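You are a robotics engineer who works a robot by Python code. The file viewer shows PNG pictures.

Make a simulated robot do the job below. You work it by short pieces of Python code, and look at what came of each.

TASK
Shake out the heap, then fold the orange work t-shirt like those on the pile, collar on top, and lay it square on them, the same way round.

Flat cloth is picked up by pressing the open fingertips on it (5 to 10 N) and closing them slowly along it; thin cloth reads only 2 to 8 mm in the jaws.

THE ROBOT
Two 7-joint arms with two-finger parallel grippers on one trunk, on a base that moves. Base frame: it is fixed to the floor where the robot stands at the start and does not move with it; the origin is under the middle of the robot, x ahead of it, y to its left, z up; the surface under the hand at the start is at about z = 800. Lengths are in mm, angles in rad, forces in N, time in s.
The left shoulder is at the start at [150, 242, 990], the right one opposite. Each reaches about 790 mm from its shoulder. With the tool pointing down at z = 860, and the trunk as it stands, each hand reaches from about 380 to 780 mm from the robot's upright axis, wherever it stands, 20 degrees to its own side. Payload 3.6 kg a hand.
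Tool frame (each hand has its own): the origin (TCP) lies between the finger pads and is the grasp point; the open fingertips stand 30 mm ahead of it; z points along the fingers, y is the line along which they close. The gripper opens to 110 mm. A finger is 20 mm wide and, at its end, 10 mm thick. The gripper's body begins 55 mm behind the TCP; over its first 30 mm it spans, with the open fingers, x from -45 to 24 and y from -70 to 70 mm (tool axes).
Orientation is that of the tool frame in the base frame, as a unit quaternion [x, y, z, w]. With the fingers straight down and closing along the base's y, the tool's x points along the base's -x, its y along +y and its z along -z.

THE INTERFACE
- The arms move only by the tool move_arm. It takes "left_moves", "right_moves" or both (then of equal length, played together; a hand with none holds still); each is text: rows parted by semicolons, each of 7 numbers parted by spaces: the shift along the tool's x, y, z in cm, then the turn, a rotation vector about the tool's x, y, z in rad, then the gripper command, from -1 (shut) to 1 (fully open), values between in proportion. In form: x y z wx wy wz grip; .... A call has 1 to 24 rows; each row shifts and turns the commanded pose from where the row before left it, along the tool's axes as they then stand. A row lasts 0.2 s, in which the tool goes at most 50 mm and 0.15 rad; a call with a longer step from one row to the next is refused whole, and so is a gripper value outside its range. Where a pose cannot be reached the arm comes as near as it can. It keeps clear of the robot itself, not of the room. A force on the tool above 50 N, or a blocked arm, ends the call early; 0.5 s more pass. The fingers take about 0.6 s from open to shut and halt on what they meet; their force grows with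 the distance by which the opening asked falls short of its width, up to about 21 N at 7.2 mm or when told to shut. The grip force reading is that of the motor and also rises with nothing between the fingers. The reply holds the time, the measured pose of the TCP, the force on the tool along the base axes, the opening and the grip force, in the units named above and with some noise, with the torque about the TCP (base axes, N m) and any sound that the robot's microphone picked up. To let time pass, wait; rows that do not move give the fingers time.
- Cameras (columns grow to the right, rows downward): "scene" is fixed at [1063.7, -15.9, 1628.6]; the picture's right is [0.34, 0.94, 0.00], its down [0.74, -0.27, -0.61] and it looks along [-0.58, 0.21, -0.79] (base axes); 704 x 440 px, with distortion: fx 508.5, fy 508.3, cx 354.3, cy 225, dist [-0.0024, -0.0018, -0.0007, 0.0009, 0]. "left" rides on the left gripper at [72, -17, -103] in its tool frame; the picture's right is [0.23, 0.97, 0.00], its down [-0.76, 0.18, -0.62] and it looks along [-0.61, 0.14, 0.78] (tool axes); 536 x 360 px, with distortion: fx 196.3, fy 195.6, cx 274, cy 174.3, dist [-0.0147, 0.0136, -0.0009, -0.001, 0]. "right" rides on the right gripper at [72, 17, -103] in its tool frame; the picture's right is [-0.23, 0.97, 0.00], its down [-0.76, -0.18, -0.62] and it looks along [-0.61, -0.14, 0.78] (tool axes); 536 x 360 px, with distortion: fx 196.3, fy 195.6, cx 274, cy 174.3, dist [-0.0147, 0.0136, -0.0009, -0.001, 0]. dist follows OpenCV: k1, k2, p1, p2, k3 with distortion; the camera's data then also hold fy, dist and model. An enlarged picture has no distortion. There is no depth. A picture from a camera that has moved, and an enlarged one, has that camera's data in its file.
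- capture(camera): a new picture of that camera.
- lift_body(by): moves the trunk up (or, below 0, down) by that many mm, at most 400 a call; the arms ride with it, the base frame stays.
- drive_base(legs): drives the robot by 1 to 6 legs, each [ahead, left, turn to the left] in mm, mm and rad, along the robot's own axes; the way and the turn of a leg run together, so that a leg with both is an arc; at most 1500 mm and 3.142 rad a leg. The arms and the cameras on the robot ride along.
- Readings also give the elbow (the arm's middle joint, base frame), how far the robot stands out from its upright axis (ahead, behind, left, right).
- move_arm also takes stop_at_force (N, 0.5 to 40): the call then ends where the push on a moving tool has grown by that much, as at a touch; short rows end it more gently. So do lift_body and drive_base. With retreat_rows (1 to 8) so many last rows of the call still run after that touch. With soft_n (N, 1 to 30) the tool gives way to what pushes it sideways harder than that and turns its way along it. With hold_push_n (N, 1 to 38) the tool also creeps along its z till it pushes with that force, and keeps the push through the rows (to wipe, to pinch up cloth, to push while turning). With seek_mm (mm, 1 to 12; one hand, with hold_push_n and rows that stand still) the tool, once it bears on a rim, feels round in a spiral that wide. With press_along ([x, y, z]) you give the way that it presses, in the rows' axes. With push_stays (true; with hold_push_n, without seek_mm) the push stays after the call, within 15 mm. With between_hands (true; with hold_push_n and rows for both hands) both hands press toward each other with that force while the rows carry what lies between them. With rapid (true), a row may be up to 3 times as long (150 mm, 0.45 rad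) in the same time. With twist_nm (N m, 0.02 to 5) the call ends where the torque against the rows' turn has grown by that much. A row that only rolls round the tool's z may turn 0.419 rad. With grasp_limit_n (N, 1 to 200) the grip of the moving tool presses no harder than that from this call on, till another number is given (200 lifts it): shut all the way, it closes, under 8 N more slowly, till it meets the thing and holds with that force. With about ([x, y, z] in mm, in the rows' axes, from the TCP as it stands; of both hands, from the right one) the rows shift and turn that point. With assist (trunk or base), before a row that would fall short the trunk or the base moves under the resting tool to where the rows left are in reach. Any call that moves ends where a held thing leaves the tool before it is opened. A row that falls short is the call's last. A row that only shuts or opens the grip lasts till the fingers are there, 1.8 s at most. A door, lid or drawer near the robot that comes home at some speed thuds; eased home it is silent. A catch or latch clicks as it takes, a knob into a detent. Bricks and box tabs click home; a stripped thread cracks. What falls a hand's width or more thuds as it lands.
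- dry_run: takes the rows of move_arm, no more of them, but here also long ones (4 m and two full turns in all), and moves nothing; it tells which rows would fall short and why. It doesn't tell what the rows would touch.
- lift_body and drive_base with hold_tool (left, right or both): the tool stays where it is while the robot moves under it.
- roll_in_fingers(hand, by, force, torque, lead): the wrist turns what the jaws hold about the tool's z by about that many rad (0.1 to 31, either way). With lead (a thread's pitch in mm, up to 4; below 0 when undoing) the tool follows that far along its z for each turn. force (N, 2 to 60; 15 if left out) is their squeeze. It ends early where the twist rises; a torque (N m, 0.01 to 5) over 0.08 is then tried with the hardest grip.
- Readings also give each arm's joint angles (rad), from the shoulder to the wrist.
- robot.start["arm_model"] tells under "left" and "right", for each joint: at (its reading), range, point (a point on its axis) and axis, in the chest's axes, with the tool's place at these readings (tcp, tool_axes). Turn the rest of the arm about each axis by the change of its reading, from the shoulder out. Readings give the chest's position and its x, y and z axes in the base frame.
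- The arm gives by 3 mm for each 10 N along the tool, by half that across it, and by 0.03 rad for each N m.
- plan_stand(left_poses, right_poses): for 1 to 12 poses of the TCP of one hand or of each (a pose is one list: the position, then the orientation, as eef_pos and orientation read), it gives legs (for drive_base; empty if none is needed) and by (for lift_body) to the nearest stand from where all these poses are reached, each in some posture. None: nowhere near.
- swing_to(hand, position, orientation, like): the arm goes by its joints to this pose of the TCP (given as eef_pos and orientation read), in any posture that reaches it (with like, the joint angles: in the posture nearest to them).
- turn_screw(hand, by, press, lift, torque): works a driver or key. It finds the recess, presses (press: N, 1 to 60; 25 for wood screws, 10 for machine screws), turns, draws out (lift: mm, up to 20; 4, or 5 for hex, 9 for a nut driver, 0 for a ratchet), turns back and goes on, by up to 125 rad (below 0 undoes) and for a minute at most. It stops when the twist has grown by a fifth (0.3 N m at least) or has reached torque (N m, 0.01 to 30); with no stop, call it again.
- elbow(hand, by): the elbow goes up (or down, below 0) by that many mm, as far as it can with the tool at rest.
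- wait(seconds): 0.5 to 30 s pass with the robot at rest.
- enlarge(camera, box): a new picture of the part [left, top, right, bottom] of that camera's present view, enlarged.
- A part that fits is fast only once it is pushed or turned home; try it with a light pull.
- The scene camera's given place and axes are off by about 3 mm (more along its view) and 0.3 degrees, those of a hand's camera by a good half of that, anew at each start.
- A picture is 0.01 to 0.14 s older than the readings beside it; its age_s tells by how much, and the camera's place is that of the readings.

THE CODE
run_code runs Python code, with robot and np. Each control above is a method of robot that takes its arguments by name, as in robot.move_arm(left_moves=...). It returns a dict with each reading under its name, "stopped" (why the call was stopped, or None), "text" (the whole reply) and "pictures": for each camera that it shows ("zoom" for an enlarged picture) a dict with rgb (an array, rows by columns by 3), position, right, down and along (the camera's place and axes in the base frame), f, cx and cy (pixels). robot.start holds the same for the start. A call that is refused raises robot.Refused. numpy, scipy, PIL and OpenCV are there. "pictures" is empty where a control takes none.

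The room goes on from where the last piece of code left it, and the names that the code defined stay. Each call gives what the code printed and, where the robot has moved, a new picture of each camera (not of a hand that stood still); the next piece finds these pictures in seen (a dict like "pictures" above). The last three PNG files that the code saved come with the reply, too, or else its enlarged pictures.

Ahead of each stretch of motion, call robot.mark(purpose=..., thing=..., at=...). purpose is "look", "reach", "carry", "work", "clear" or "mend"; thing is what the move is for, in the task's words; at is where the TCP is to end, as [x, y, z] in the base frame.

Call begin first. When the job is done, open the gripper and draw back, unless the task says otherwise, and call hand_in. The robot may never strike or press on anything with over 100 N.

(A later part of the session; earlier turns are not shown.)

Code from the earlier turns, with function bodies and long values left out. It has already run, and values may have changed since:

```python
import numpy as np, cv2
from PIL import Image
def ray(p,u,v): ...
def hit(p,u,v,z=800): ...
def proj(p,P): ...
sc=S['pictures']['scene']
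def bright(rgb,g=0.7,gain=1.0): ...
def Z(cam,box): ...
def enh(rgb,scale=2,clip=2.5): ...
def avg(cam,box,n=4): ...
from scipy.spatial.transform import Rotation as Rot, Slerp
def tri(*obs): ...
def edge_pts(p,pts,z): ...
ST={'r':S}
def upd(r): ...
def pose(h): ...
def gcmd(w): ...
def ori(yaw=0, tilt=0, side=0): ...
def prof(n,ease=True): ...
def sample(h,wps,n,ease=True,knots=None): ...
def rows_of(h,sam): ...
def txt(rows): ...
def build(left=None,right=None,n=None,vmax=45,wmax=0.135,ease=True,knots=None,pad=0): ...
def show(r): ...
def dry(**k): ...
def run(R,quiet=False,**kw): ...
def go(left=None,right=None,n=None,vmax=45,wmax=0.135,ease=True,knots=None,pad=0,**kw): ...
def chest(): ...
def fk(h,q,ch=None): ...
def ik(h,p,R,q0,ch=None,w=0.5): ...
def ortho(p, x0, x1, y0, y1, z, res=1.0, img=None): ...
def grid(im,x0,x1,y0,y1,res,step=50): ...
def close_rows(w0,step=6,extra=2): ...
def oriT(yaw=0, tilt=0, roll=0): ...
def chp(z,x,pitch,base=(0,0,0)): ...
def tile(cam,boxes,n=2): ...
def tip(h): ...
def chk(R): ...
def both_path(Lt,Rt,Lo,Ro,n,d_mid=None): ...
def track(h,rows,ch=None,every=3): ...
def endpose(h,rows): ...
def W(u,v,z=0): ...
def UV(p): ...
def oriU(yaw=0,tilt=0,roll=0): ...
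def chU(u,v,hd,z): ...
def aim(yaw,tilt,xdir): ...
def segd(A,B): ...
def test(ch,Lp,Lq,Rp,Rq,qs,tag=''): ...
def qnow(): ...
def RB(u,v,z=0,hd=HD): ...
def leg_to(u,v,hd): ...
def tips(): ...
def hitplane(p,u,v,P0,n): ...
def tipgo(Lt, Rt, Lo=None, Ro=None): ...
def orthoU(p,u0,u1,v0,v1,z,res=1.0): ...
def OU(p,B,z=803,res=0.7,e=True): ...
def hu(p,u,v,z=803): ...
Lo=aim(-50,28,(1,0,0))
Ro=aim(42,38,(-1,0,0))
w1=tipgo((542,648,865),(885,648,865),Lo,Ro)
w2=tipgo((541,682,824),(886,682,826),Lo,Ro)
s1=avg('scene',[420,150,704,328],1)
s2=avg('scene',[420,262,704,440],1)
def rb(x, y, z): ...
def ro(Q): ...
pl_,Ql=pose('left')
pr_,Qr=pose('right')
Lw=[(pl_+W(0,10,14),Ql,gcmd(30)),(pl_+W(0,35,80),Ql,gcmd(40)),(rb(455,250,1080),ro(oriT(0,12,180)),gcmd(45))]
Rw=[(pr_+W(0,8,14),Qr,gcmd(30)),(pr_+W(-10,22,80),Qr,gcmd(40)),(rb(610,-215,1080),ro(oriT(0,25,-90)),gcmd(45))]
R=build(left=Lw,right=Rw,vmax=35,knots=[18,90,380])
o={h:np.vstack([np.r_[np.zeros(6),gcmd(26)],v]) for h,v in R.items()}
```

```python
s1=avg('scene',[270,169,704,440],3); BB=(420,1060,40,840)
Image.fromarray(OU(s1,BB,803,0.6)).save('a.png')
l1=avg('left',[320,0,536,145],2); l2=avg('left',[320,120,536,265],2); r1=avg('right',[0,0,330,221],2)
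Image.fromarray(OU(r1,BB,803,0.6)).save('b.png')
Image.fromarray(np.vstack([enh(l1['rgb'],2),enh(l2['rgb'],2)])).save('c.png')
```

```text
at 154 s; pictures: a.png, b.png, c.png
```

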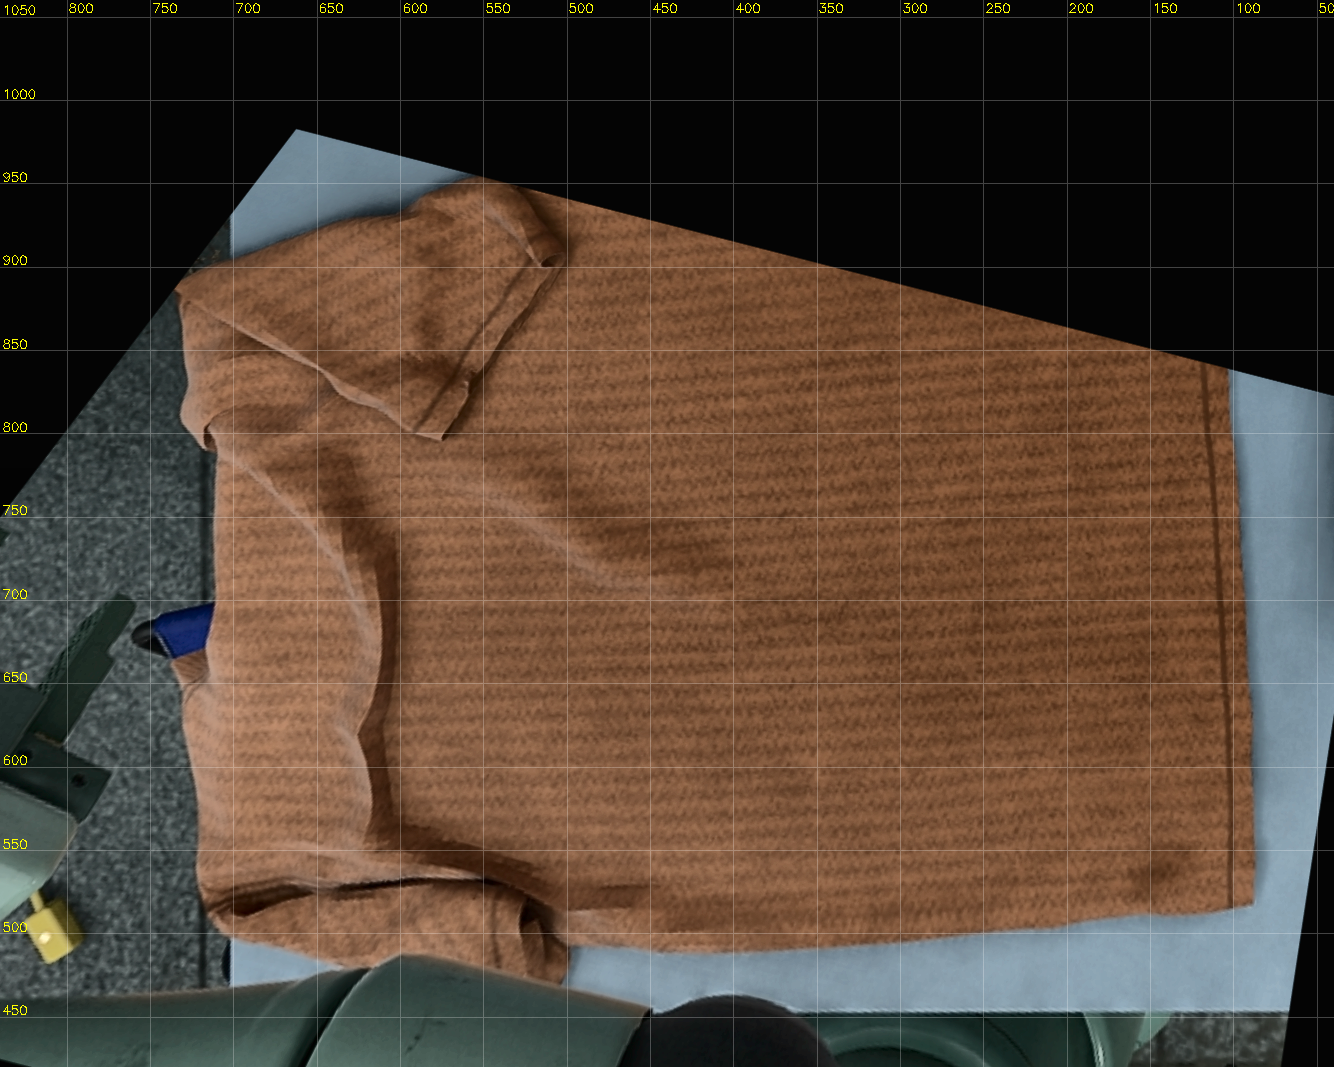

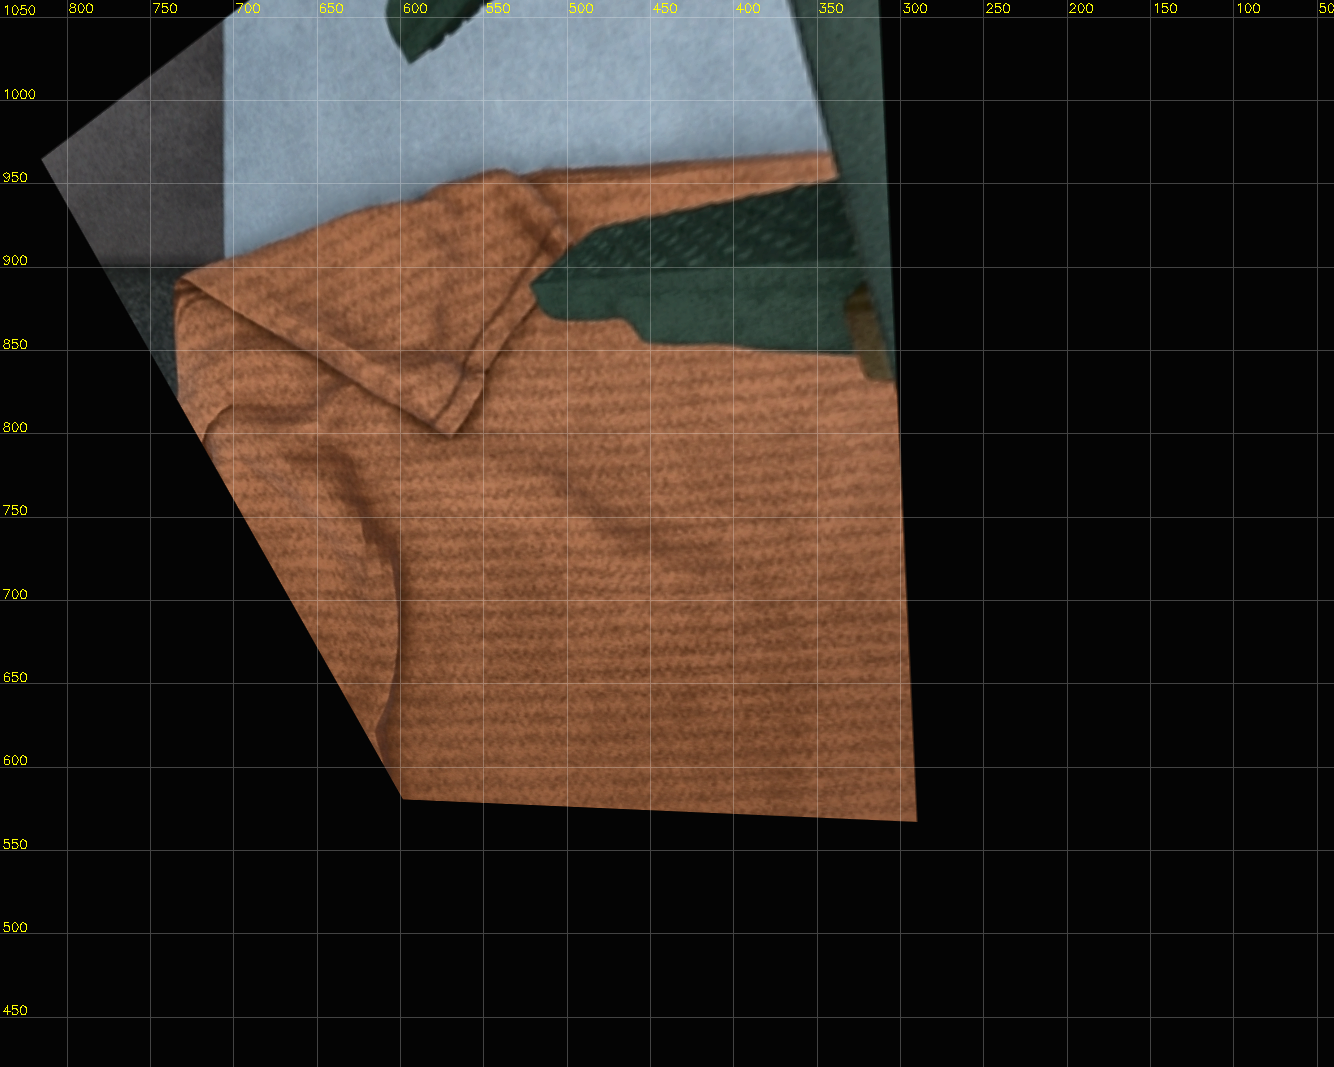

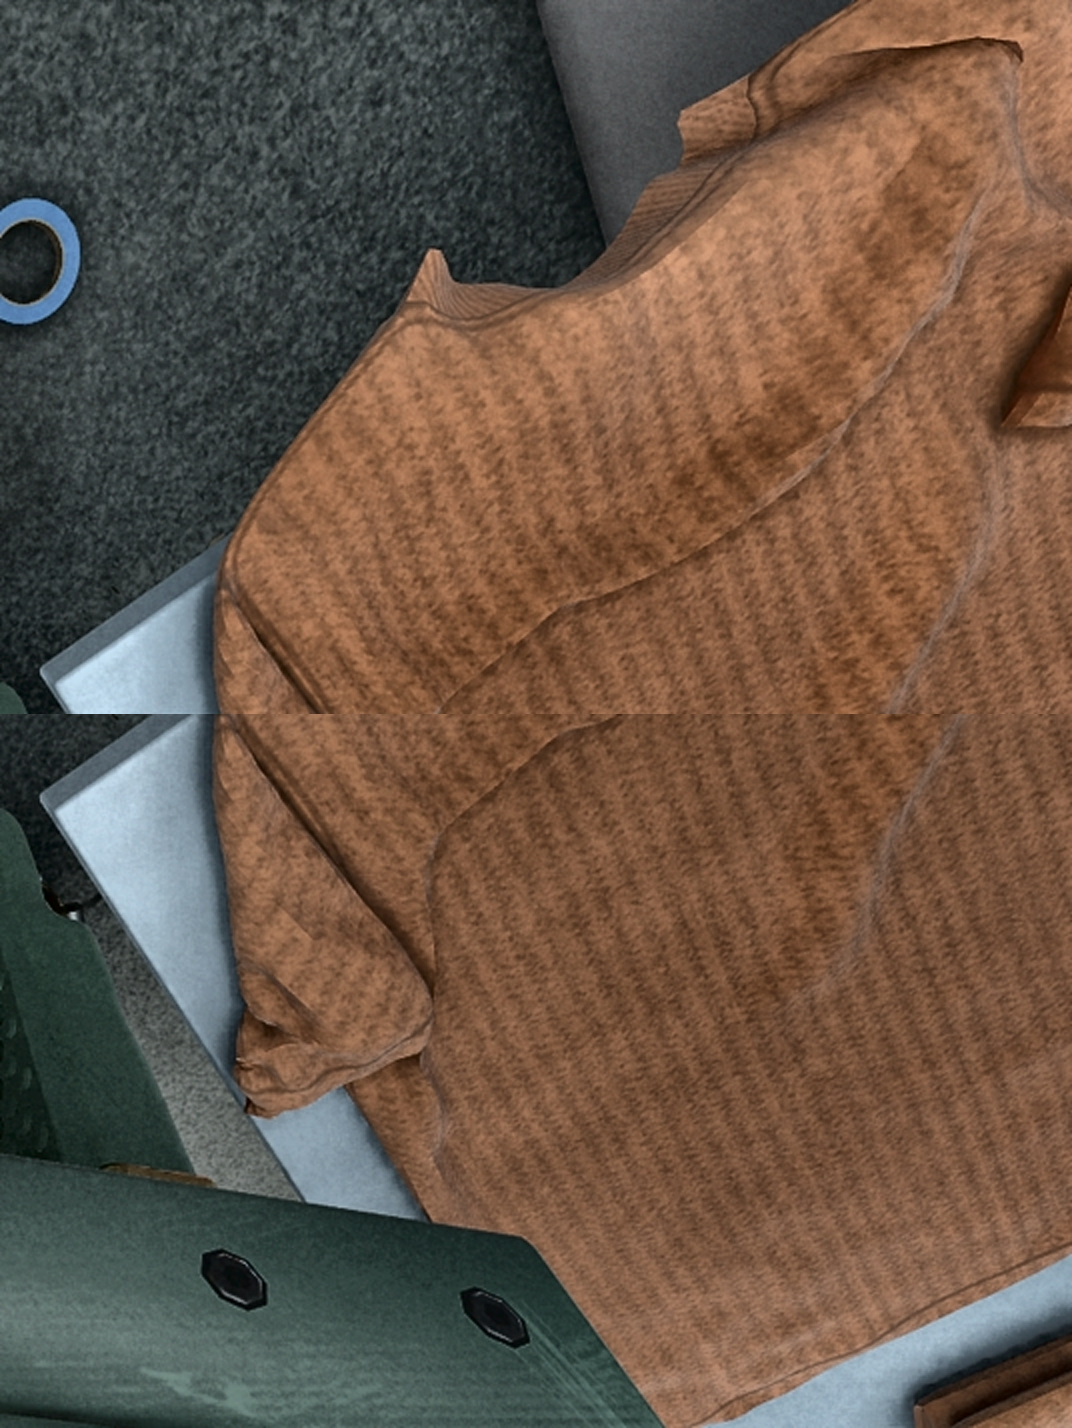

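```python
def inchest(p,ch):
    cp,cR=ch; q=dict(p); q['position']=cR.T@(np.array(p['position'])-cp)
    for k in ('right','down','along'): q[k]=cR.T@np.array(p[k])
    return q
chs=[(chp(996.8,131.6,21.4),(235,185)),(chp(1149.4,67.4,10.6),(221,133)),((np.array([278.4,370.4,1184.]),chp(1184,0,8.9,(0,0,0.609))[1]),(437,133)),((np.array([198.4,-63,1377.7]),chp(1377,0,2.2,(0,0,0.578))[1]),(213,79))]
print('plate',tri(*[(inchest(sc,ch),*px) for ch,px in chs]))
print(ST['r']['chest axes'],ST['r']['stands out'])
Image.fromarray(np.vstack([enh(sc['rgb'][40:280,60:400],3),enh(seen['scene']['rgb'][0:260,230:570],3)])).save('a.png')
for cz in (1190,1130,1080,1030):
  for tl in (0,10):
    best=None
    for u in range(800,1100,10):
        q,e=ik('right',W(u,135,830),oriU(0,tl,-90),np.array([1.9,.3,-1.7,.8,-2.2,1.4,-1.1]),chU(260,370,0,cz))
        if e>1 or q[3]<0.3: break
        best=u
    print(cz,tl,best)
```

```text
plate (array([ 140.5,   -4.6, -264.8]), [0.7, 1.6, 2.1, 0.6])
[[0.8121, 0.565, -0.1455], [-0.5711, 0.8208, -0.0001], [0.1194, 0.0832, 0.9894]] [650.0, 280.0, 550.0, 490.0]
1190 0 910
1190 10 940
1130 0 940
1130 10 970
1080 0 970
1080 10 1000
1030 0 990
1030 10 1030
at 154 s; pictures: a.png
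```

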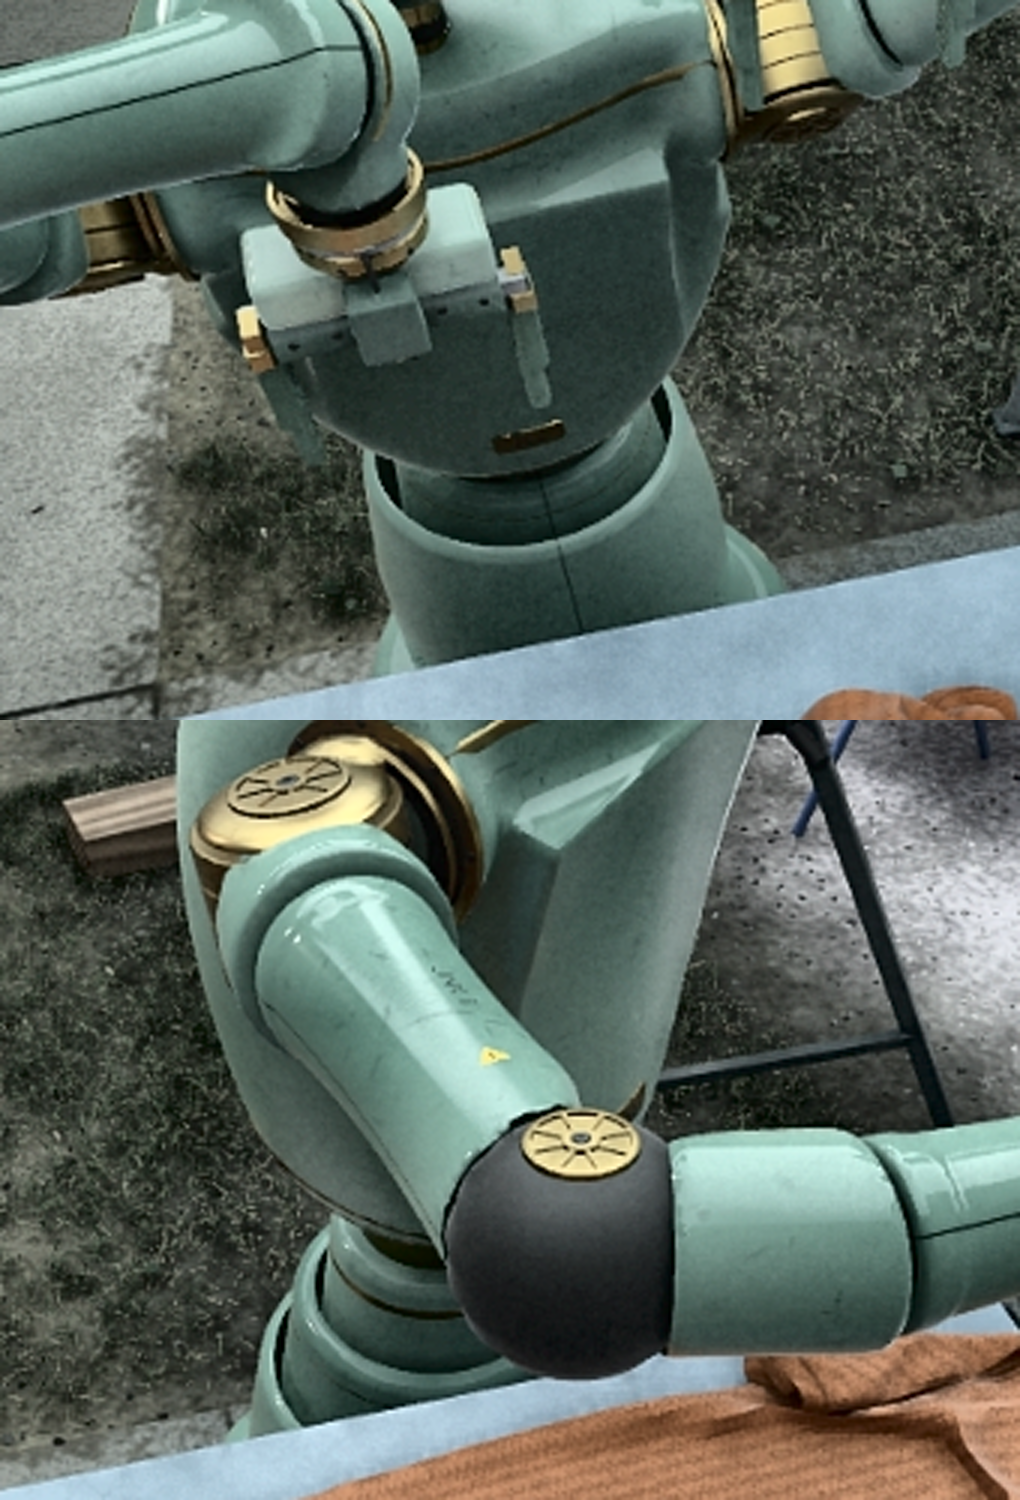

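```python
robot.mark(purpose='reach',thing='near side of the orange t-shirt',at=list(W(520,672,930)))
lg=leg_to(190,368,2); print(lg)
r=upd(robot.drive_base(legs=[lg])); show(r); tips()
Lw=[(W(518,672,925),oriU(3,0,270),gcmd(40))]; Rw=[(W(538,128,925),oriU(3,0,-90),gcmd(38))]
R=build(left=Lw,right=Rw,vmax=35)
if chk(R):
    r=run(R)
```

```text
[-7.953833585464288, 13.131530789981433, -0.6683411945678072]
t=156.2 stopped=None
 left p=[ 687.2  575.  1080.1] z=[ 0.21 -0.01 -0.98] y=[-0.05 -1.   -0.  ] F=[0.  0.2 0.3] w=45.1 gf=0.1 q=[ 2.11  0.99 -1.77  2.09  2.19 -1.79 -1.5 ]
 right p=[ 821.7  104.8 1078.5] z=[ 0.42 -0.02 -0.91] y=[ 0.91 -0.04  0.42] F=[0.1 0.7 0.3] w=46.1 gf=0.0 q=[ 1.93  0.7  -1.68  1.59 -2.22  1.58 -1.12]
 base [220.7, 348.5, -0.05] chest [275.7, 346.2, 1189.5] trunk [-303.0, 460.0] 
 
tipsUV [ 634.  637. 1061.] [ 817.  182. 1060.] d 490 baseUV [187. 368.] hd 2.5
rows 15 {'left': (np.float64(1.6), np.float64(0.132)), 'right': (np.float64(2.6), np.float64(0.036))}
every row is in reach
t=159.5 stopped=None
 left p=[579.  620.1 925.3] z=[-0. -0. -1.] y=[ 1.   -0.04 -0.  ] F=[ 0.2 -0.1  0.8] w=39.1 gf=0.1 q=[ 1.96  1.21 -2.12  2.35  1.85 -1.52  0.02]
 right p=[547.8  77.2 925. ] z=[-0. -0. -1.] y=[ 1.   -0.05 -0.  ] F=[0.  0.4 0.3] w=37.0 gf=0.0 q=[ 1.69  1.16 -1.84  2.39 -2.29  1.66 -0.81]
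 base [220.6, 348.5, -0.05] chest [275.4, 346.3, 1189.1] trunk [-303.0, 460.0] 
 left joints allow a turn about the tool's z of: [2.967, -2.967] | right joints allow a turn about the tool's z of: [4.363, -2.443]
at 160 s; pictures: scene, right, left
```

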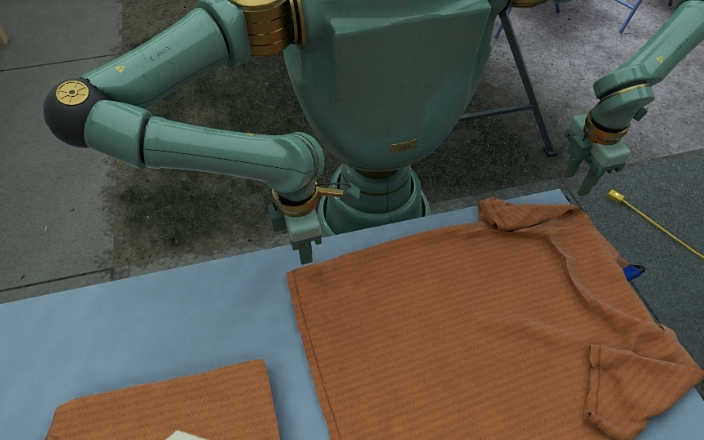

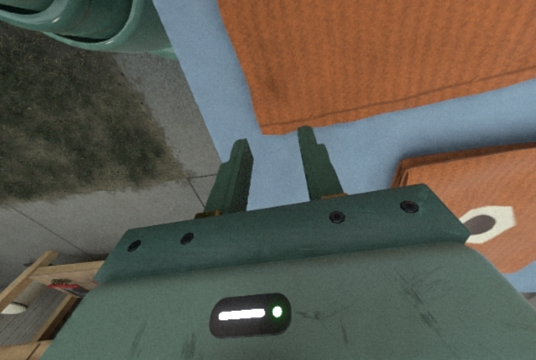

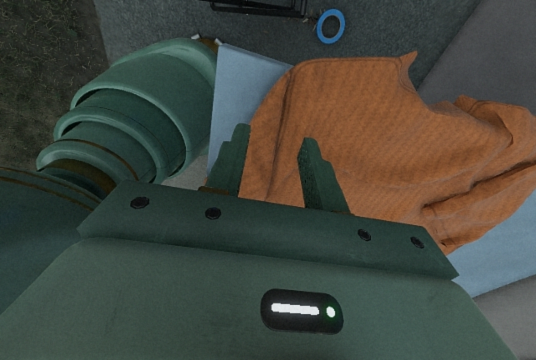

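```python
def OU(p,B,z=803,res=0.7,e=True,step=50):
    im=orthoU(p,*B,z,res)
    return grid(enh(im,1,2) if e else im,*B,res,step)
l1=avg('left',[190,30,450,205],2); r1=avg('right',[170,0,430,175],2); s1=avg('scene',[460,180,680,318],2)
B1=(440,700,540,800); B2=(440,700,20,280)
Image.fromarray(np.vstack([np.hstack([OU(l1,B1,808,0.4,step=20),OU(s1,B1,808,0.4,step=20)]),np.hstack([OU(r1,B2,803,0.4,step=20),OU(seen['scene'],B2,803,0.4,step=20)])])).save('a.png')
Image.fromarray(enh(l1['rgb'],2.5)).save('b.png')
```

```text
at 160 s; pictures: a.png, b.png
```

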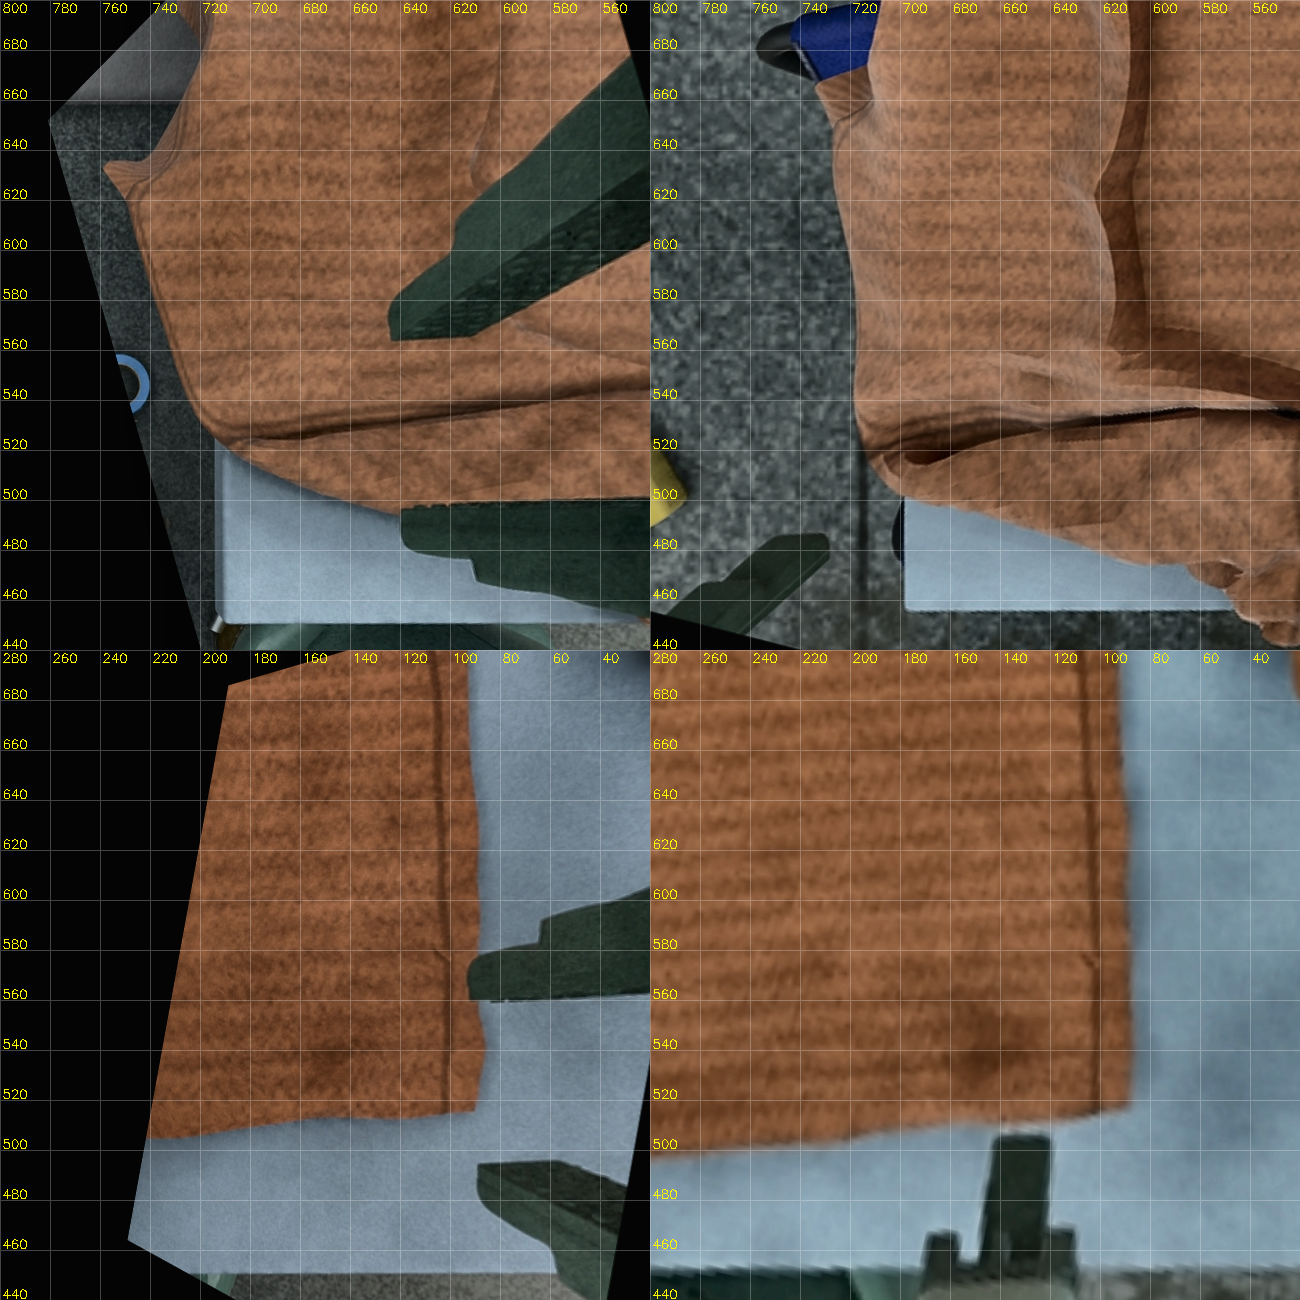

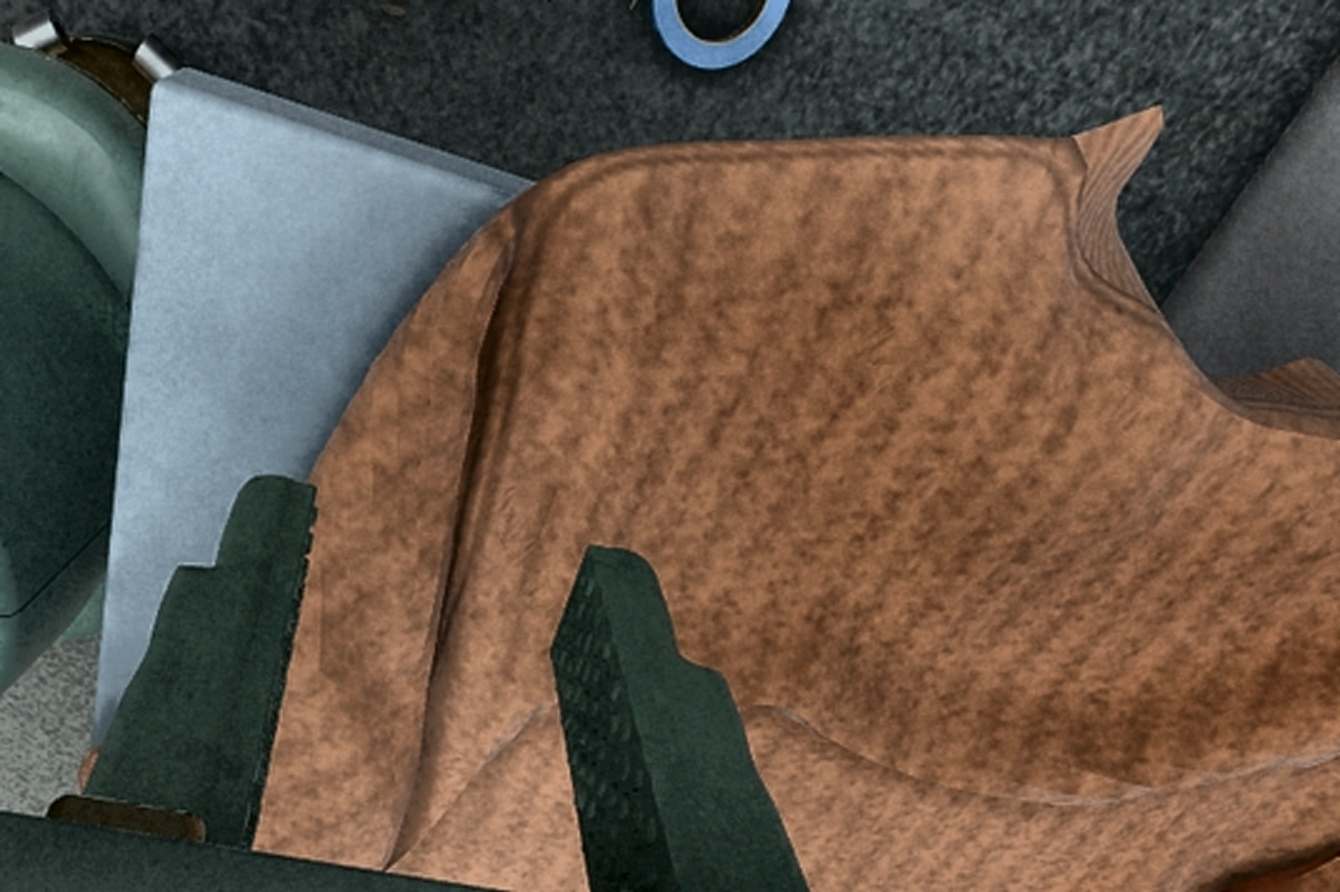

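```python
s1=avg('scene',[465,185,582,258],3)
robot.mark(purpose='reach',thing='near sleeve of the orange t-shirt',at=list(W(512,530,925)))
R=build(left=[(W(512,530,925),oriU(3,0,270),gcmd(44))],vmax=30)
if chk(R): r=run(R)
l1=avg('left',[190,40,370,161],2)
Image.fromarray(enh(s1['rgb'],2)).save('a.png'); Image.fromarray(enh(l1['rgb'],2.5)).save('b.png')
```

```text
rows 7 {'left': (np.float64(2.8), np.float64(0.001))}
every row is in reach
t=161.3 stopped=None
 left p=[559.6 479.  925.1] z=[ 0.  0. -1.] y=[ 1.   -0.04  0.  ] F=[0.  0.2 0.4] w=42.1 gf=0.1 q=[ 1.9   0.67 -2.05  2.36  1.82 -1.44  0.53]
 right p=[548.1  77.1 925.2] z=[-0. -0. -1.] y=[ 1.   -0.04 -0.  ] F=[-0.1  0.7  0.3] w=37.0 gf=0.0 q=[ 1.69  1.16 -1.84  2.39 -2.29  1.66 -0.81]
 base [220.6, 348.5, -0.05] chest [275.2, 346.1, 1189.6] trunk [-303.0, 460.0] 
 left joints allow a turn about the tool's z of: [3.665, -2.443]
at 161 s; pictures: scene, left, a.png, b.png
```

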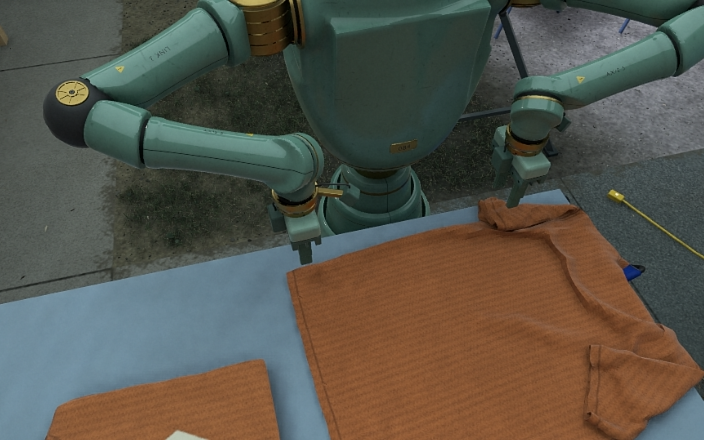

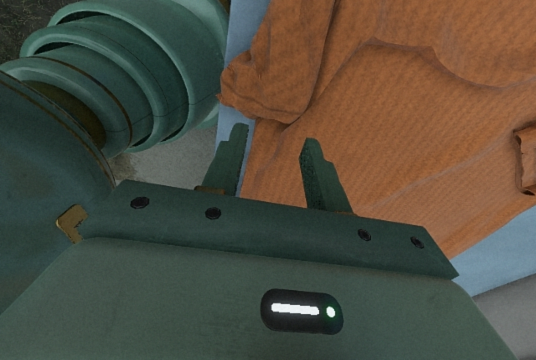

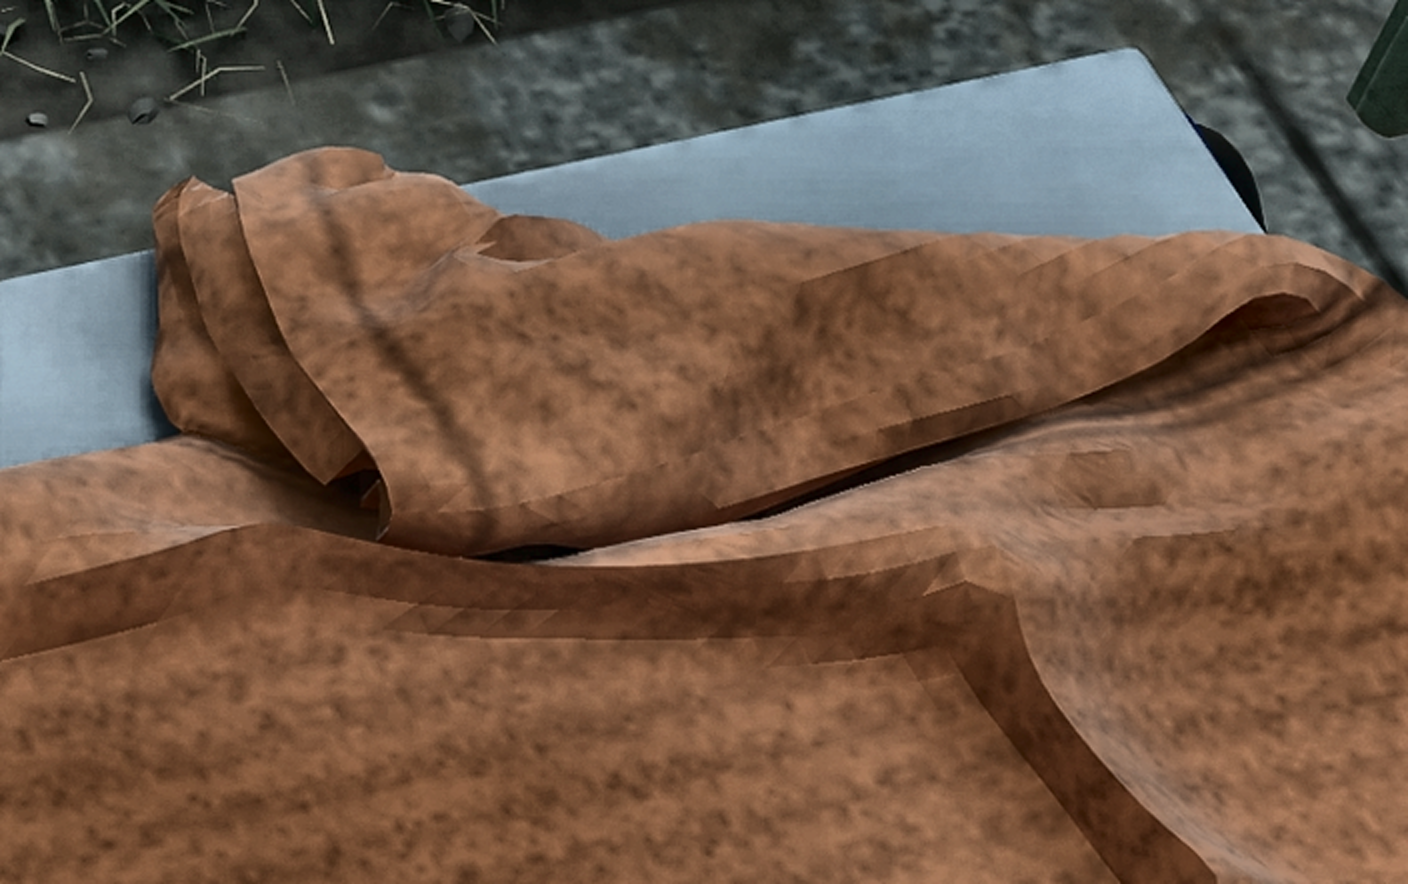

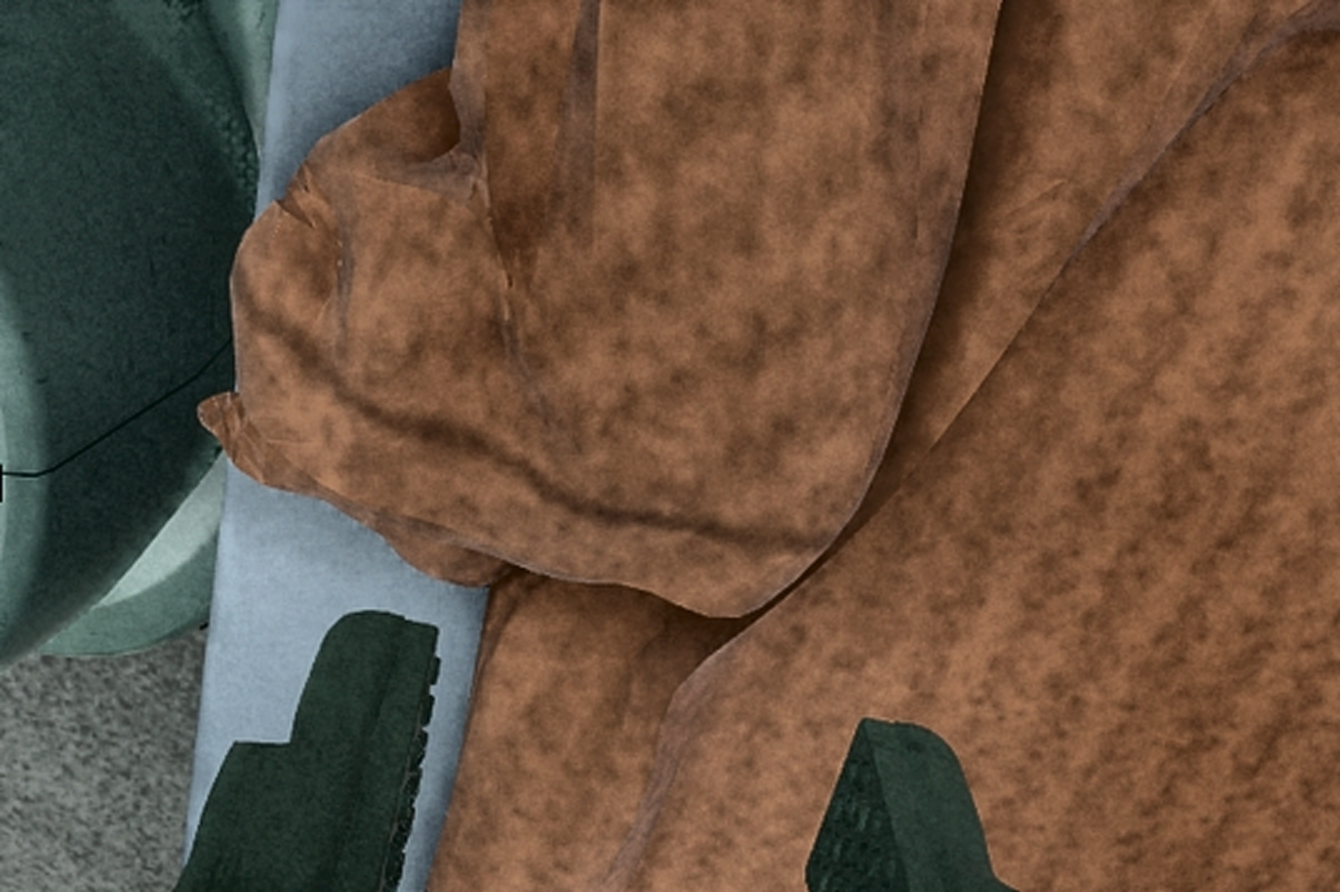

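```python
def triU(*o):
    X,e=tri(*o); return UV(X).round(1),e
for n,a_,b_ in (('corner',(390,500),(745,617)),('stitch',(488,505),(800,545)),('stitch mid',(400,360),(570,510)),('hem out',(232,182),(290,490)),('dent',(430,275),(510,285)),('edge x',(185,435),(490,588)),('ridge',(285,522),(680,690))):
    print(n,triU((s1,a_[0]/2,a_[1]/2),(l1,b_[0]/2.5,b_[1]/2.5)))
B1=(440,600,460,660)
Image.fromarray(np.hstack([OU(l1,B1,822,0.3,step=10),OU(s1,B1,822,0.3,step=10)])).save('a.png')
```

```text
corner (array([531.4, 518. , 824.6]), [2.8, 2.8])
stitch (array([536.1, 532. , 825.7]), [1.5, 1.5])
stitch mid (array([503.7, 529.2, 827. ]), [0.2, 0.2])
hem out (array([462.8, 518.9, 826.6]), [3.3, 3.3])
dent (array([485.3, 549.8, 817.9]), [4.9, 4.9])
edge x (array([494.3, 501.8, 801.1]), [2.7, 2.7])
ridge (array([527.2, 501.6, 818.8]), [2.2, 2.2])
at 161 s; pictures: a.png
```

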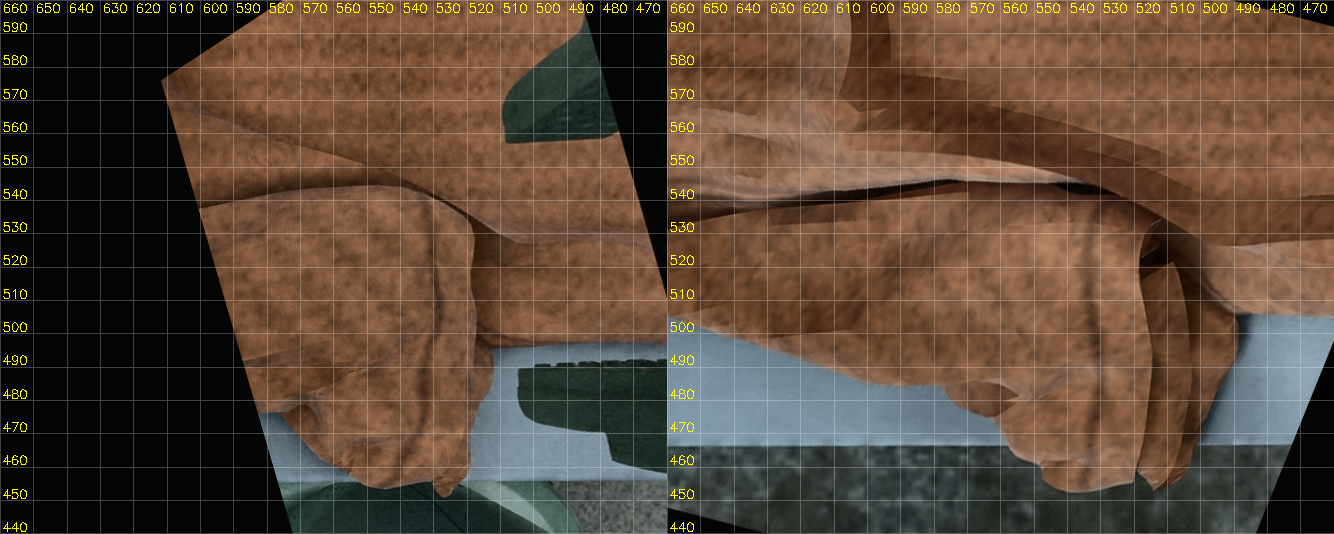

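```python
Lw=[(W(527,550,885),oriU(3,0,270),gcmd(37)),(W(527,550,842),oriU(3,0,270),gcmd(37))]
Rw=[(W(539,122,885),oriU(3,0,-90),gcmd(37)),(W(539,122,836),oriU(3,0,-90),gcmd(37))]
R=build(left=Lw,right=Rw,vmax=20)
if chk(R):
    robot.mark(purpose='reach',thing='near sleeve and hem corner of the orange t-shirt',at=list(Lw[-1][0]))
    r=run(R)
l1=avg('left',[190,80,370,201],1); r1=avg('right',[190,80,370,201],1)
Image.fromarray(np.vstack([enh(l1['rgb'],2),enh(r1['rgb'],2)])).save('b.png')
```

```text
rows 7 {'left': (np.float64(1.8), np.float64(0.002)), 'right': (np.float64(1.8), np.float64(0.001))}
every row is in reach
t=163.2 stopped=None
 left p=[575.9 498.2 841.8] z=[ 0.  0. -1.] y=[ 1.   -0.04  0.  ] F=[ 0.1 -0.2  0.7] w=37.1 gf=0.0 q=[ 1.68  0.7  -2.11  2.2   1.56 -1.35  0.41]
 right p=[547.2  70.9 836.2] z=[-0.  0. -1.] y=[ 1.   -0.05 -0.  ] F=[-0.1  0.4  0.4] w=37.0 gf=0.1 q=[ 1.5   1.1  -1.94  2.26 -2.44  1.44 -0.72]
 base [220.6, 348.5, -0.05] chest [275.2, 346.3, 1189.2] trunk [-303.0, 460.0] 
 left joints allow a turn about the tool's z of: [3.316, -2.618] | right joints allow a turn about the tool's z of: [4.189, -2.618]
at 163 s; pictures: scene, right, left, b.png
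```

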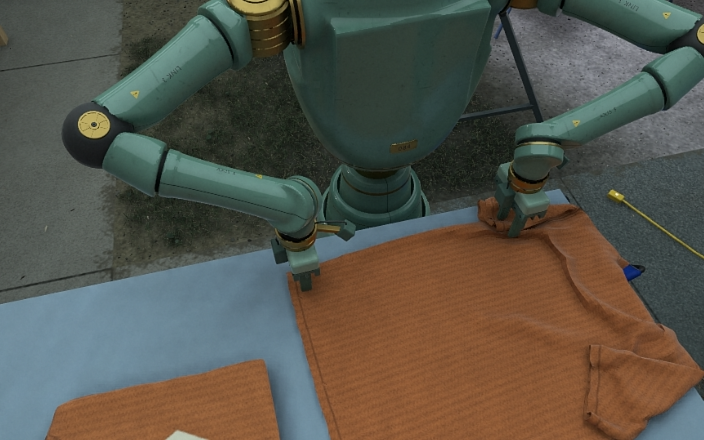

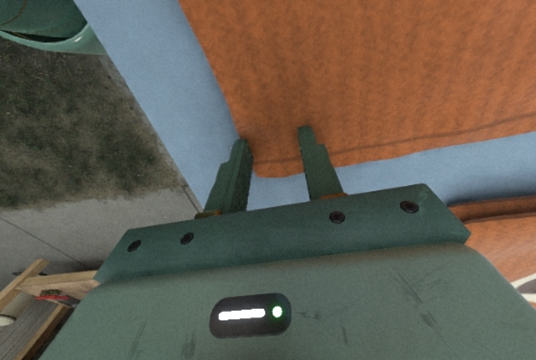

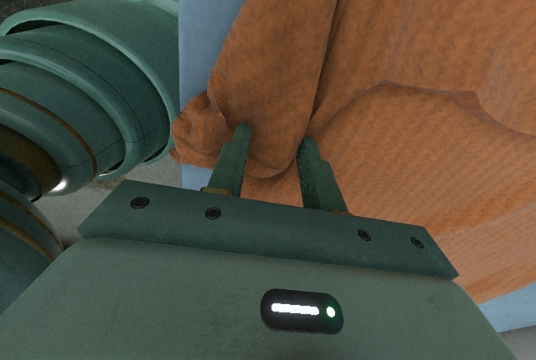

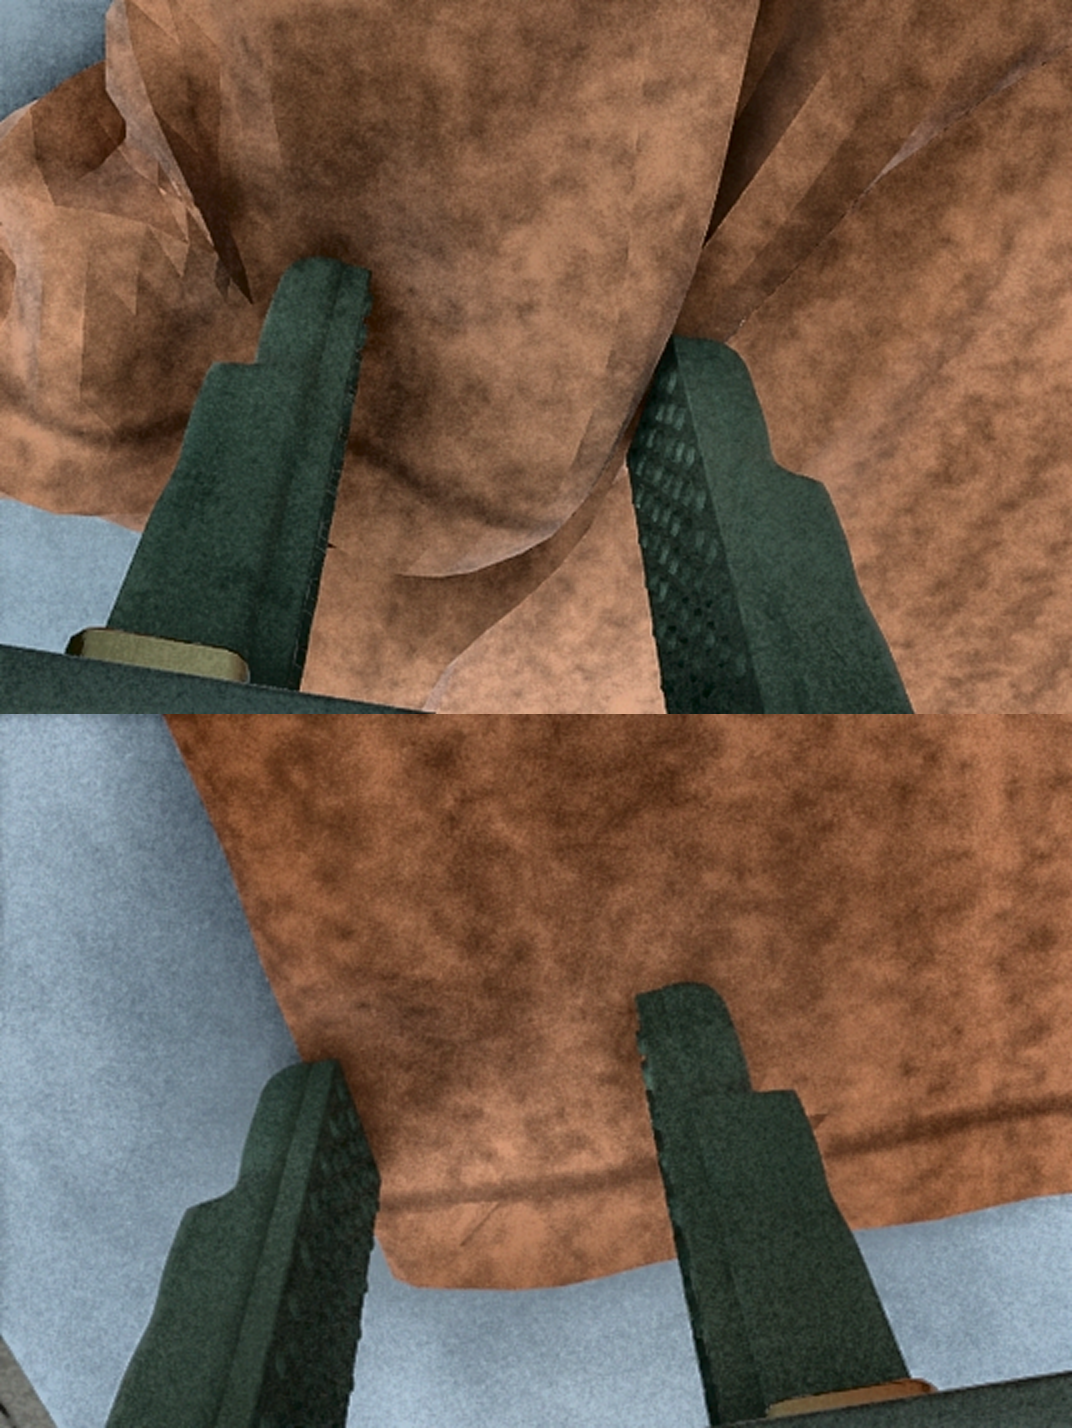

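```python
rows=close_rows(37,7,1); rows[0,2]=0.3; rows[0,6]=gcmd(37); rows=np.vstack([rows[:1],np.r_[np.zeros(6),gcmd(30)],rows[1:]])
r=run({'left':rows})
rows=np.vstack([[np.r_[np.zeros(6),gcmd(37)]]*5,close_rows(37,6,1)])
r=run({'right':rows},hold_push_n=7)
l1=avg('left',[190,80,370,201],1); r1=avg('right',[190,80,370,201],1)
Image.fromarray(np.vstack([enh(l1['rgb'],2),enh(r1['rgb'],2)])).save('b.png')
```

```text
t=170.8 stopped=None
 left p=[576.6 498.2 838.8] z=[ 0.  0. -1.] y=[ 1.   -0.04 -0.  ] F=[-0.3  0.2  3.1] w=8.8 gf=2.3 q=[ 1.67  0.69 -2.11  2.2   1.56 -1.35  0.41]
 right p=[547.2  70.8 836.4] z=[-0.  0. -1.] y=[ 1.   -0.05 -0.  ] F=[-0.2  0.4  0.5] w=37.0 gf=0.0 q=[ 1.5   1.1  -1.94  2.26 -2.44  1.44 -0.72]
 base [220.6, 348.5, -0.05] chest [274.9, 346.3, 1189.3] trunk [-303.0, 460.0] 
 left joints allow a turn about the tool's z of: [3.316, -2.618]
t=179.2 stopped=None
 left p=[576.5 498.4 838.8] z=[ 0.  0. -1.] y=[ 1.   -0.04 -0.  ] F=[-0.3 -0.1  2.9] w=9.0 gf=2.7 q=[ 1.67  0.69 -2.11  2.2   1.56 -1.35  0.41]
 right p=[548.2  71.1 834.3] z=[ 0.01  0.01 -1.  ] y=[ 1.   -0.04  0.01] F=[0.5 0.8 6.6] w=7.1 gf=3.1 q=[ 1.49  1.1  -1.94  2.26 -2.45  1.42 -0.72]
 base [220.6, 348.5, -0.05] chest [274.7, 346.6, 1189.3] trunk [-303.0, 460.0] 
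 right joints allow a turn about the tool's z of: [4.189, -2.618]
at 179 s; pictures: scene, right, left, b.png
```

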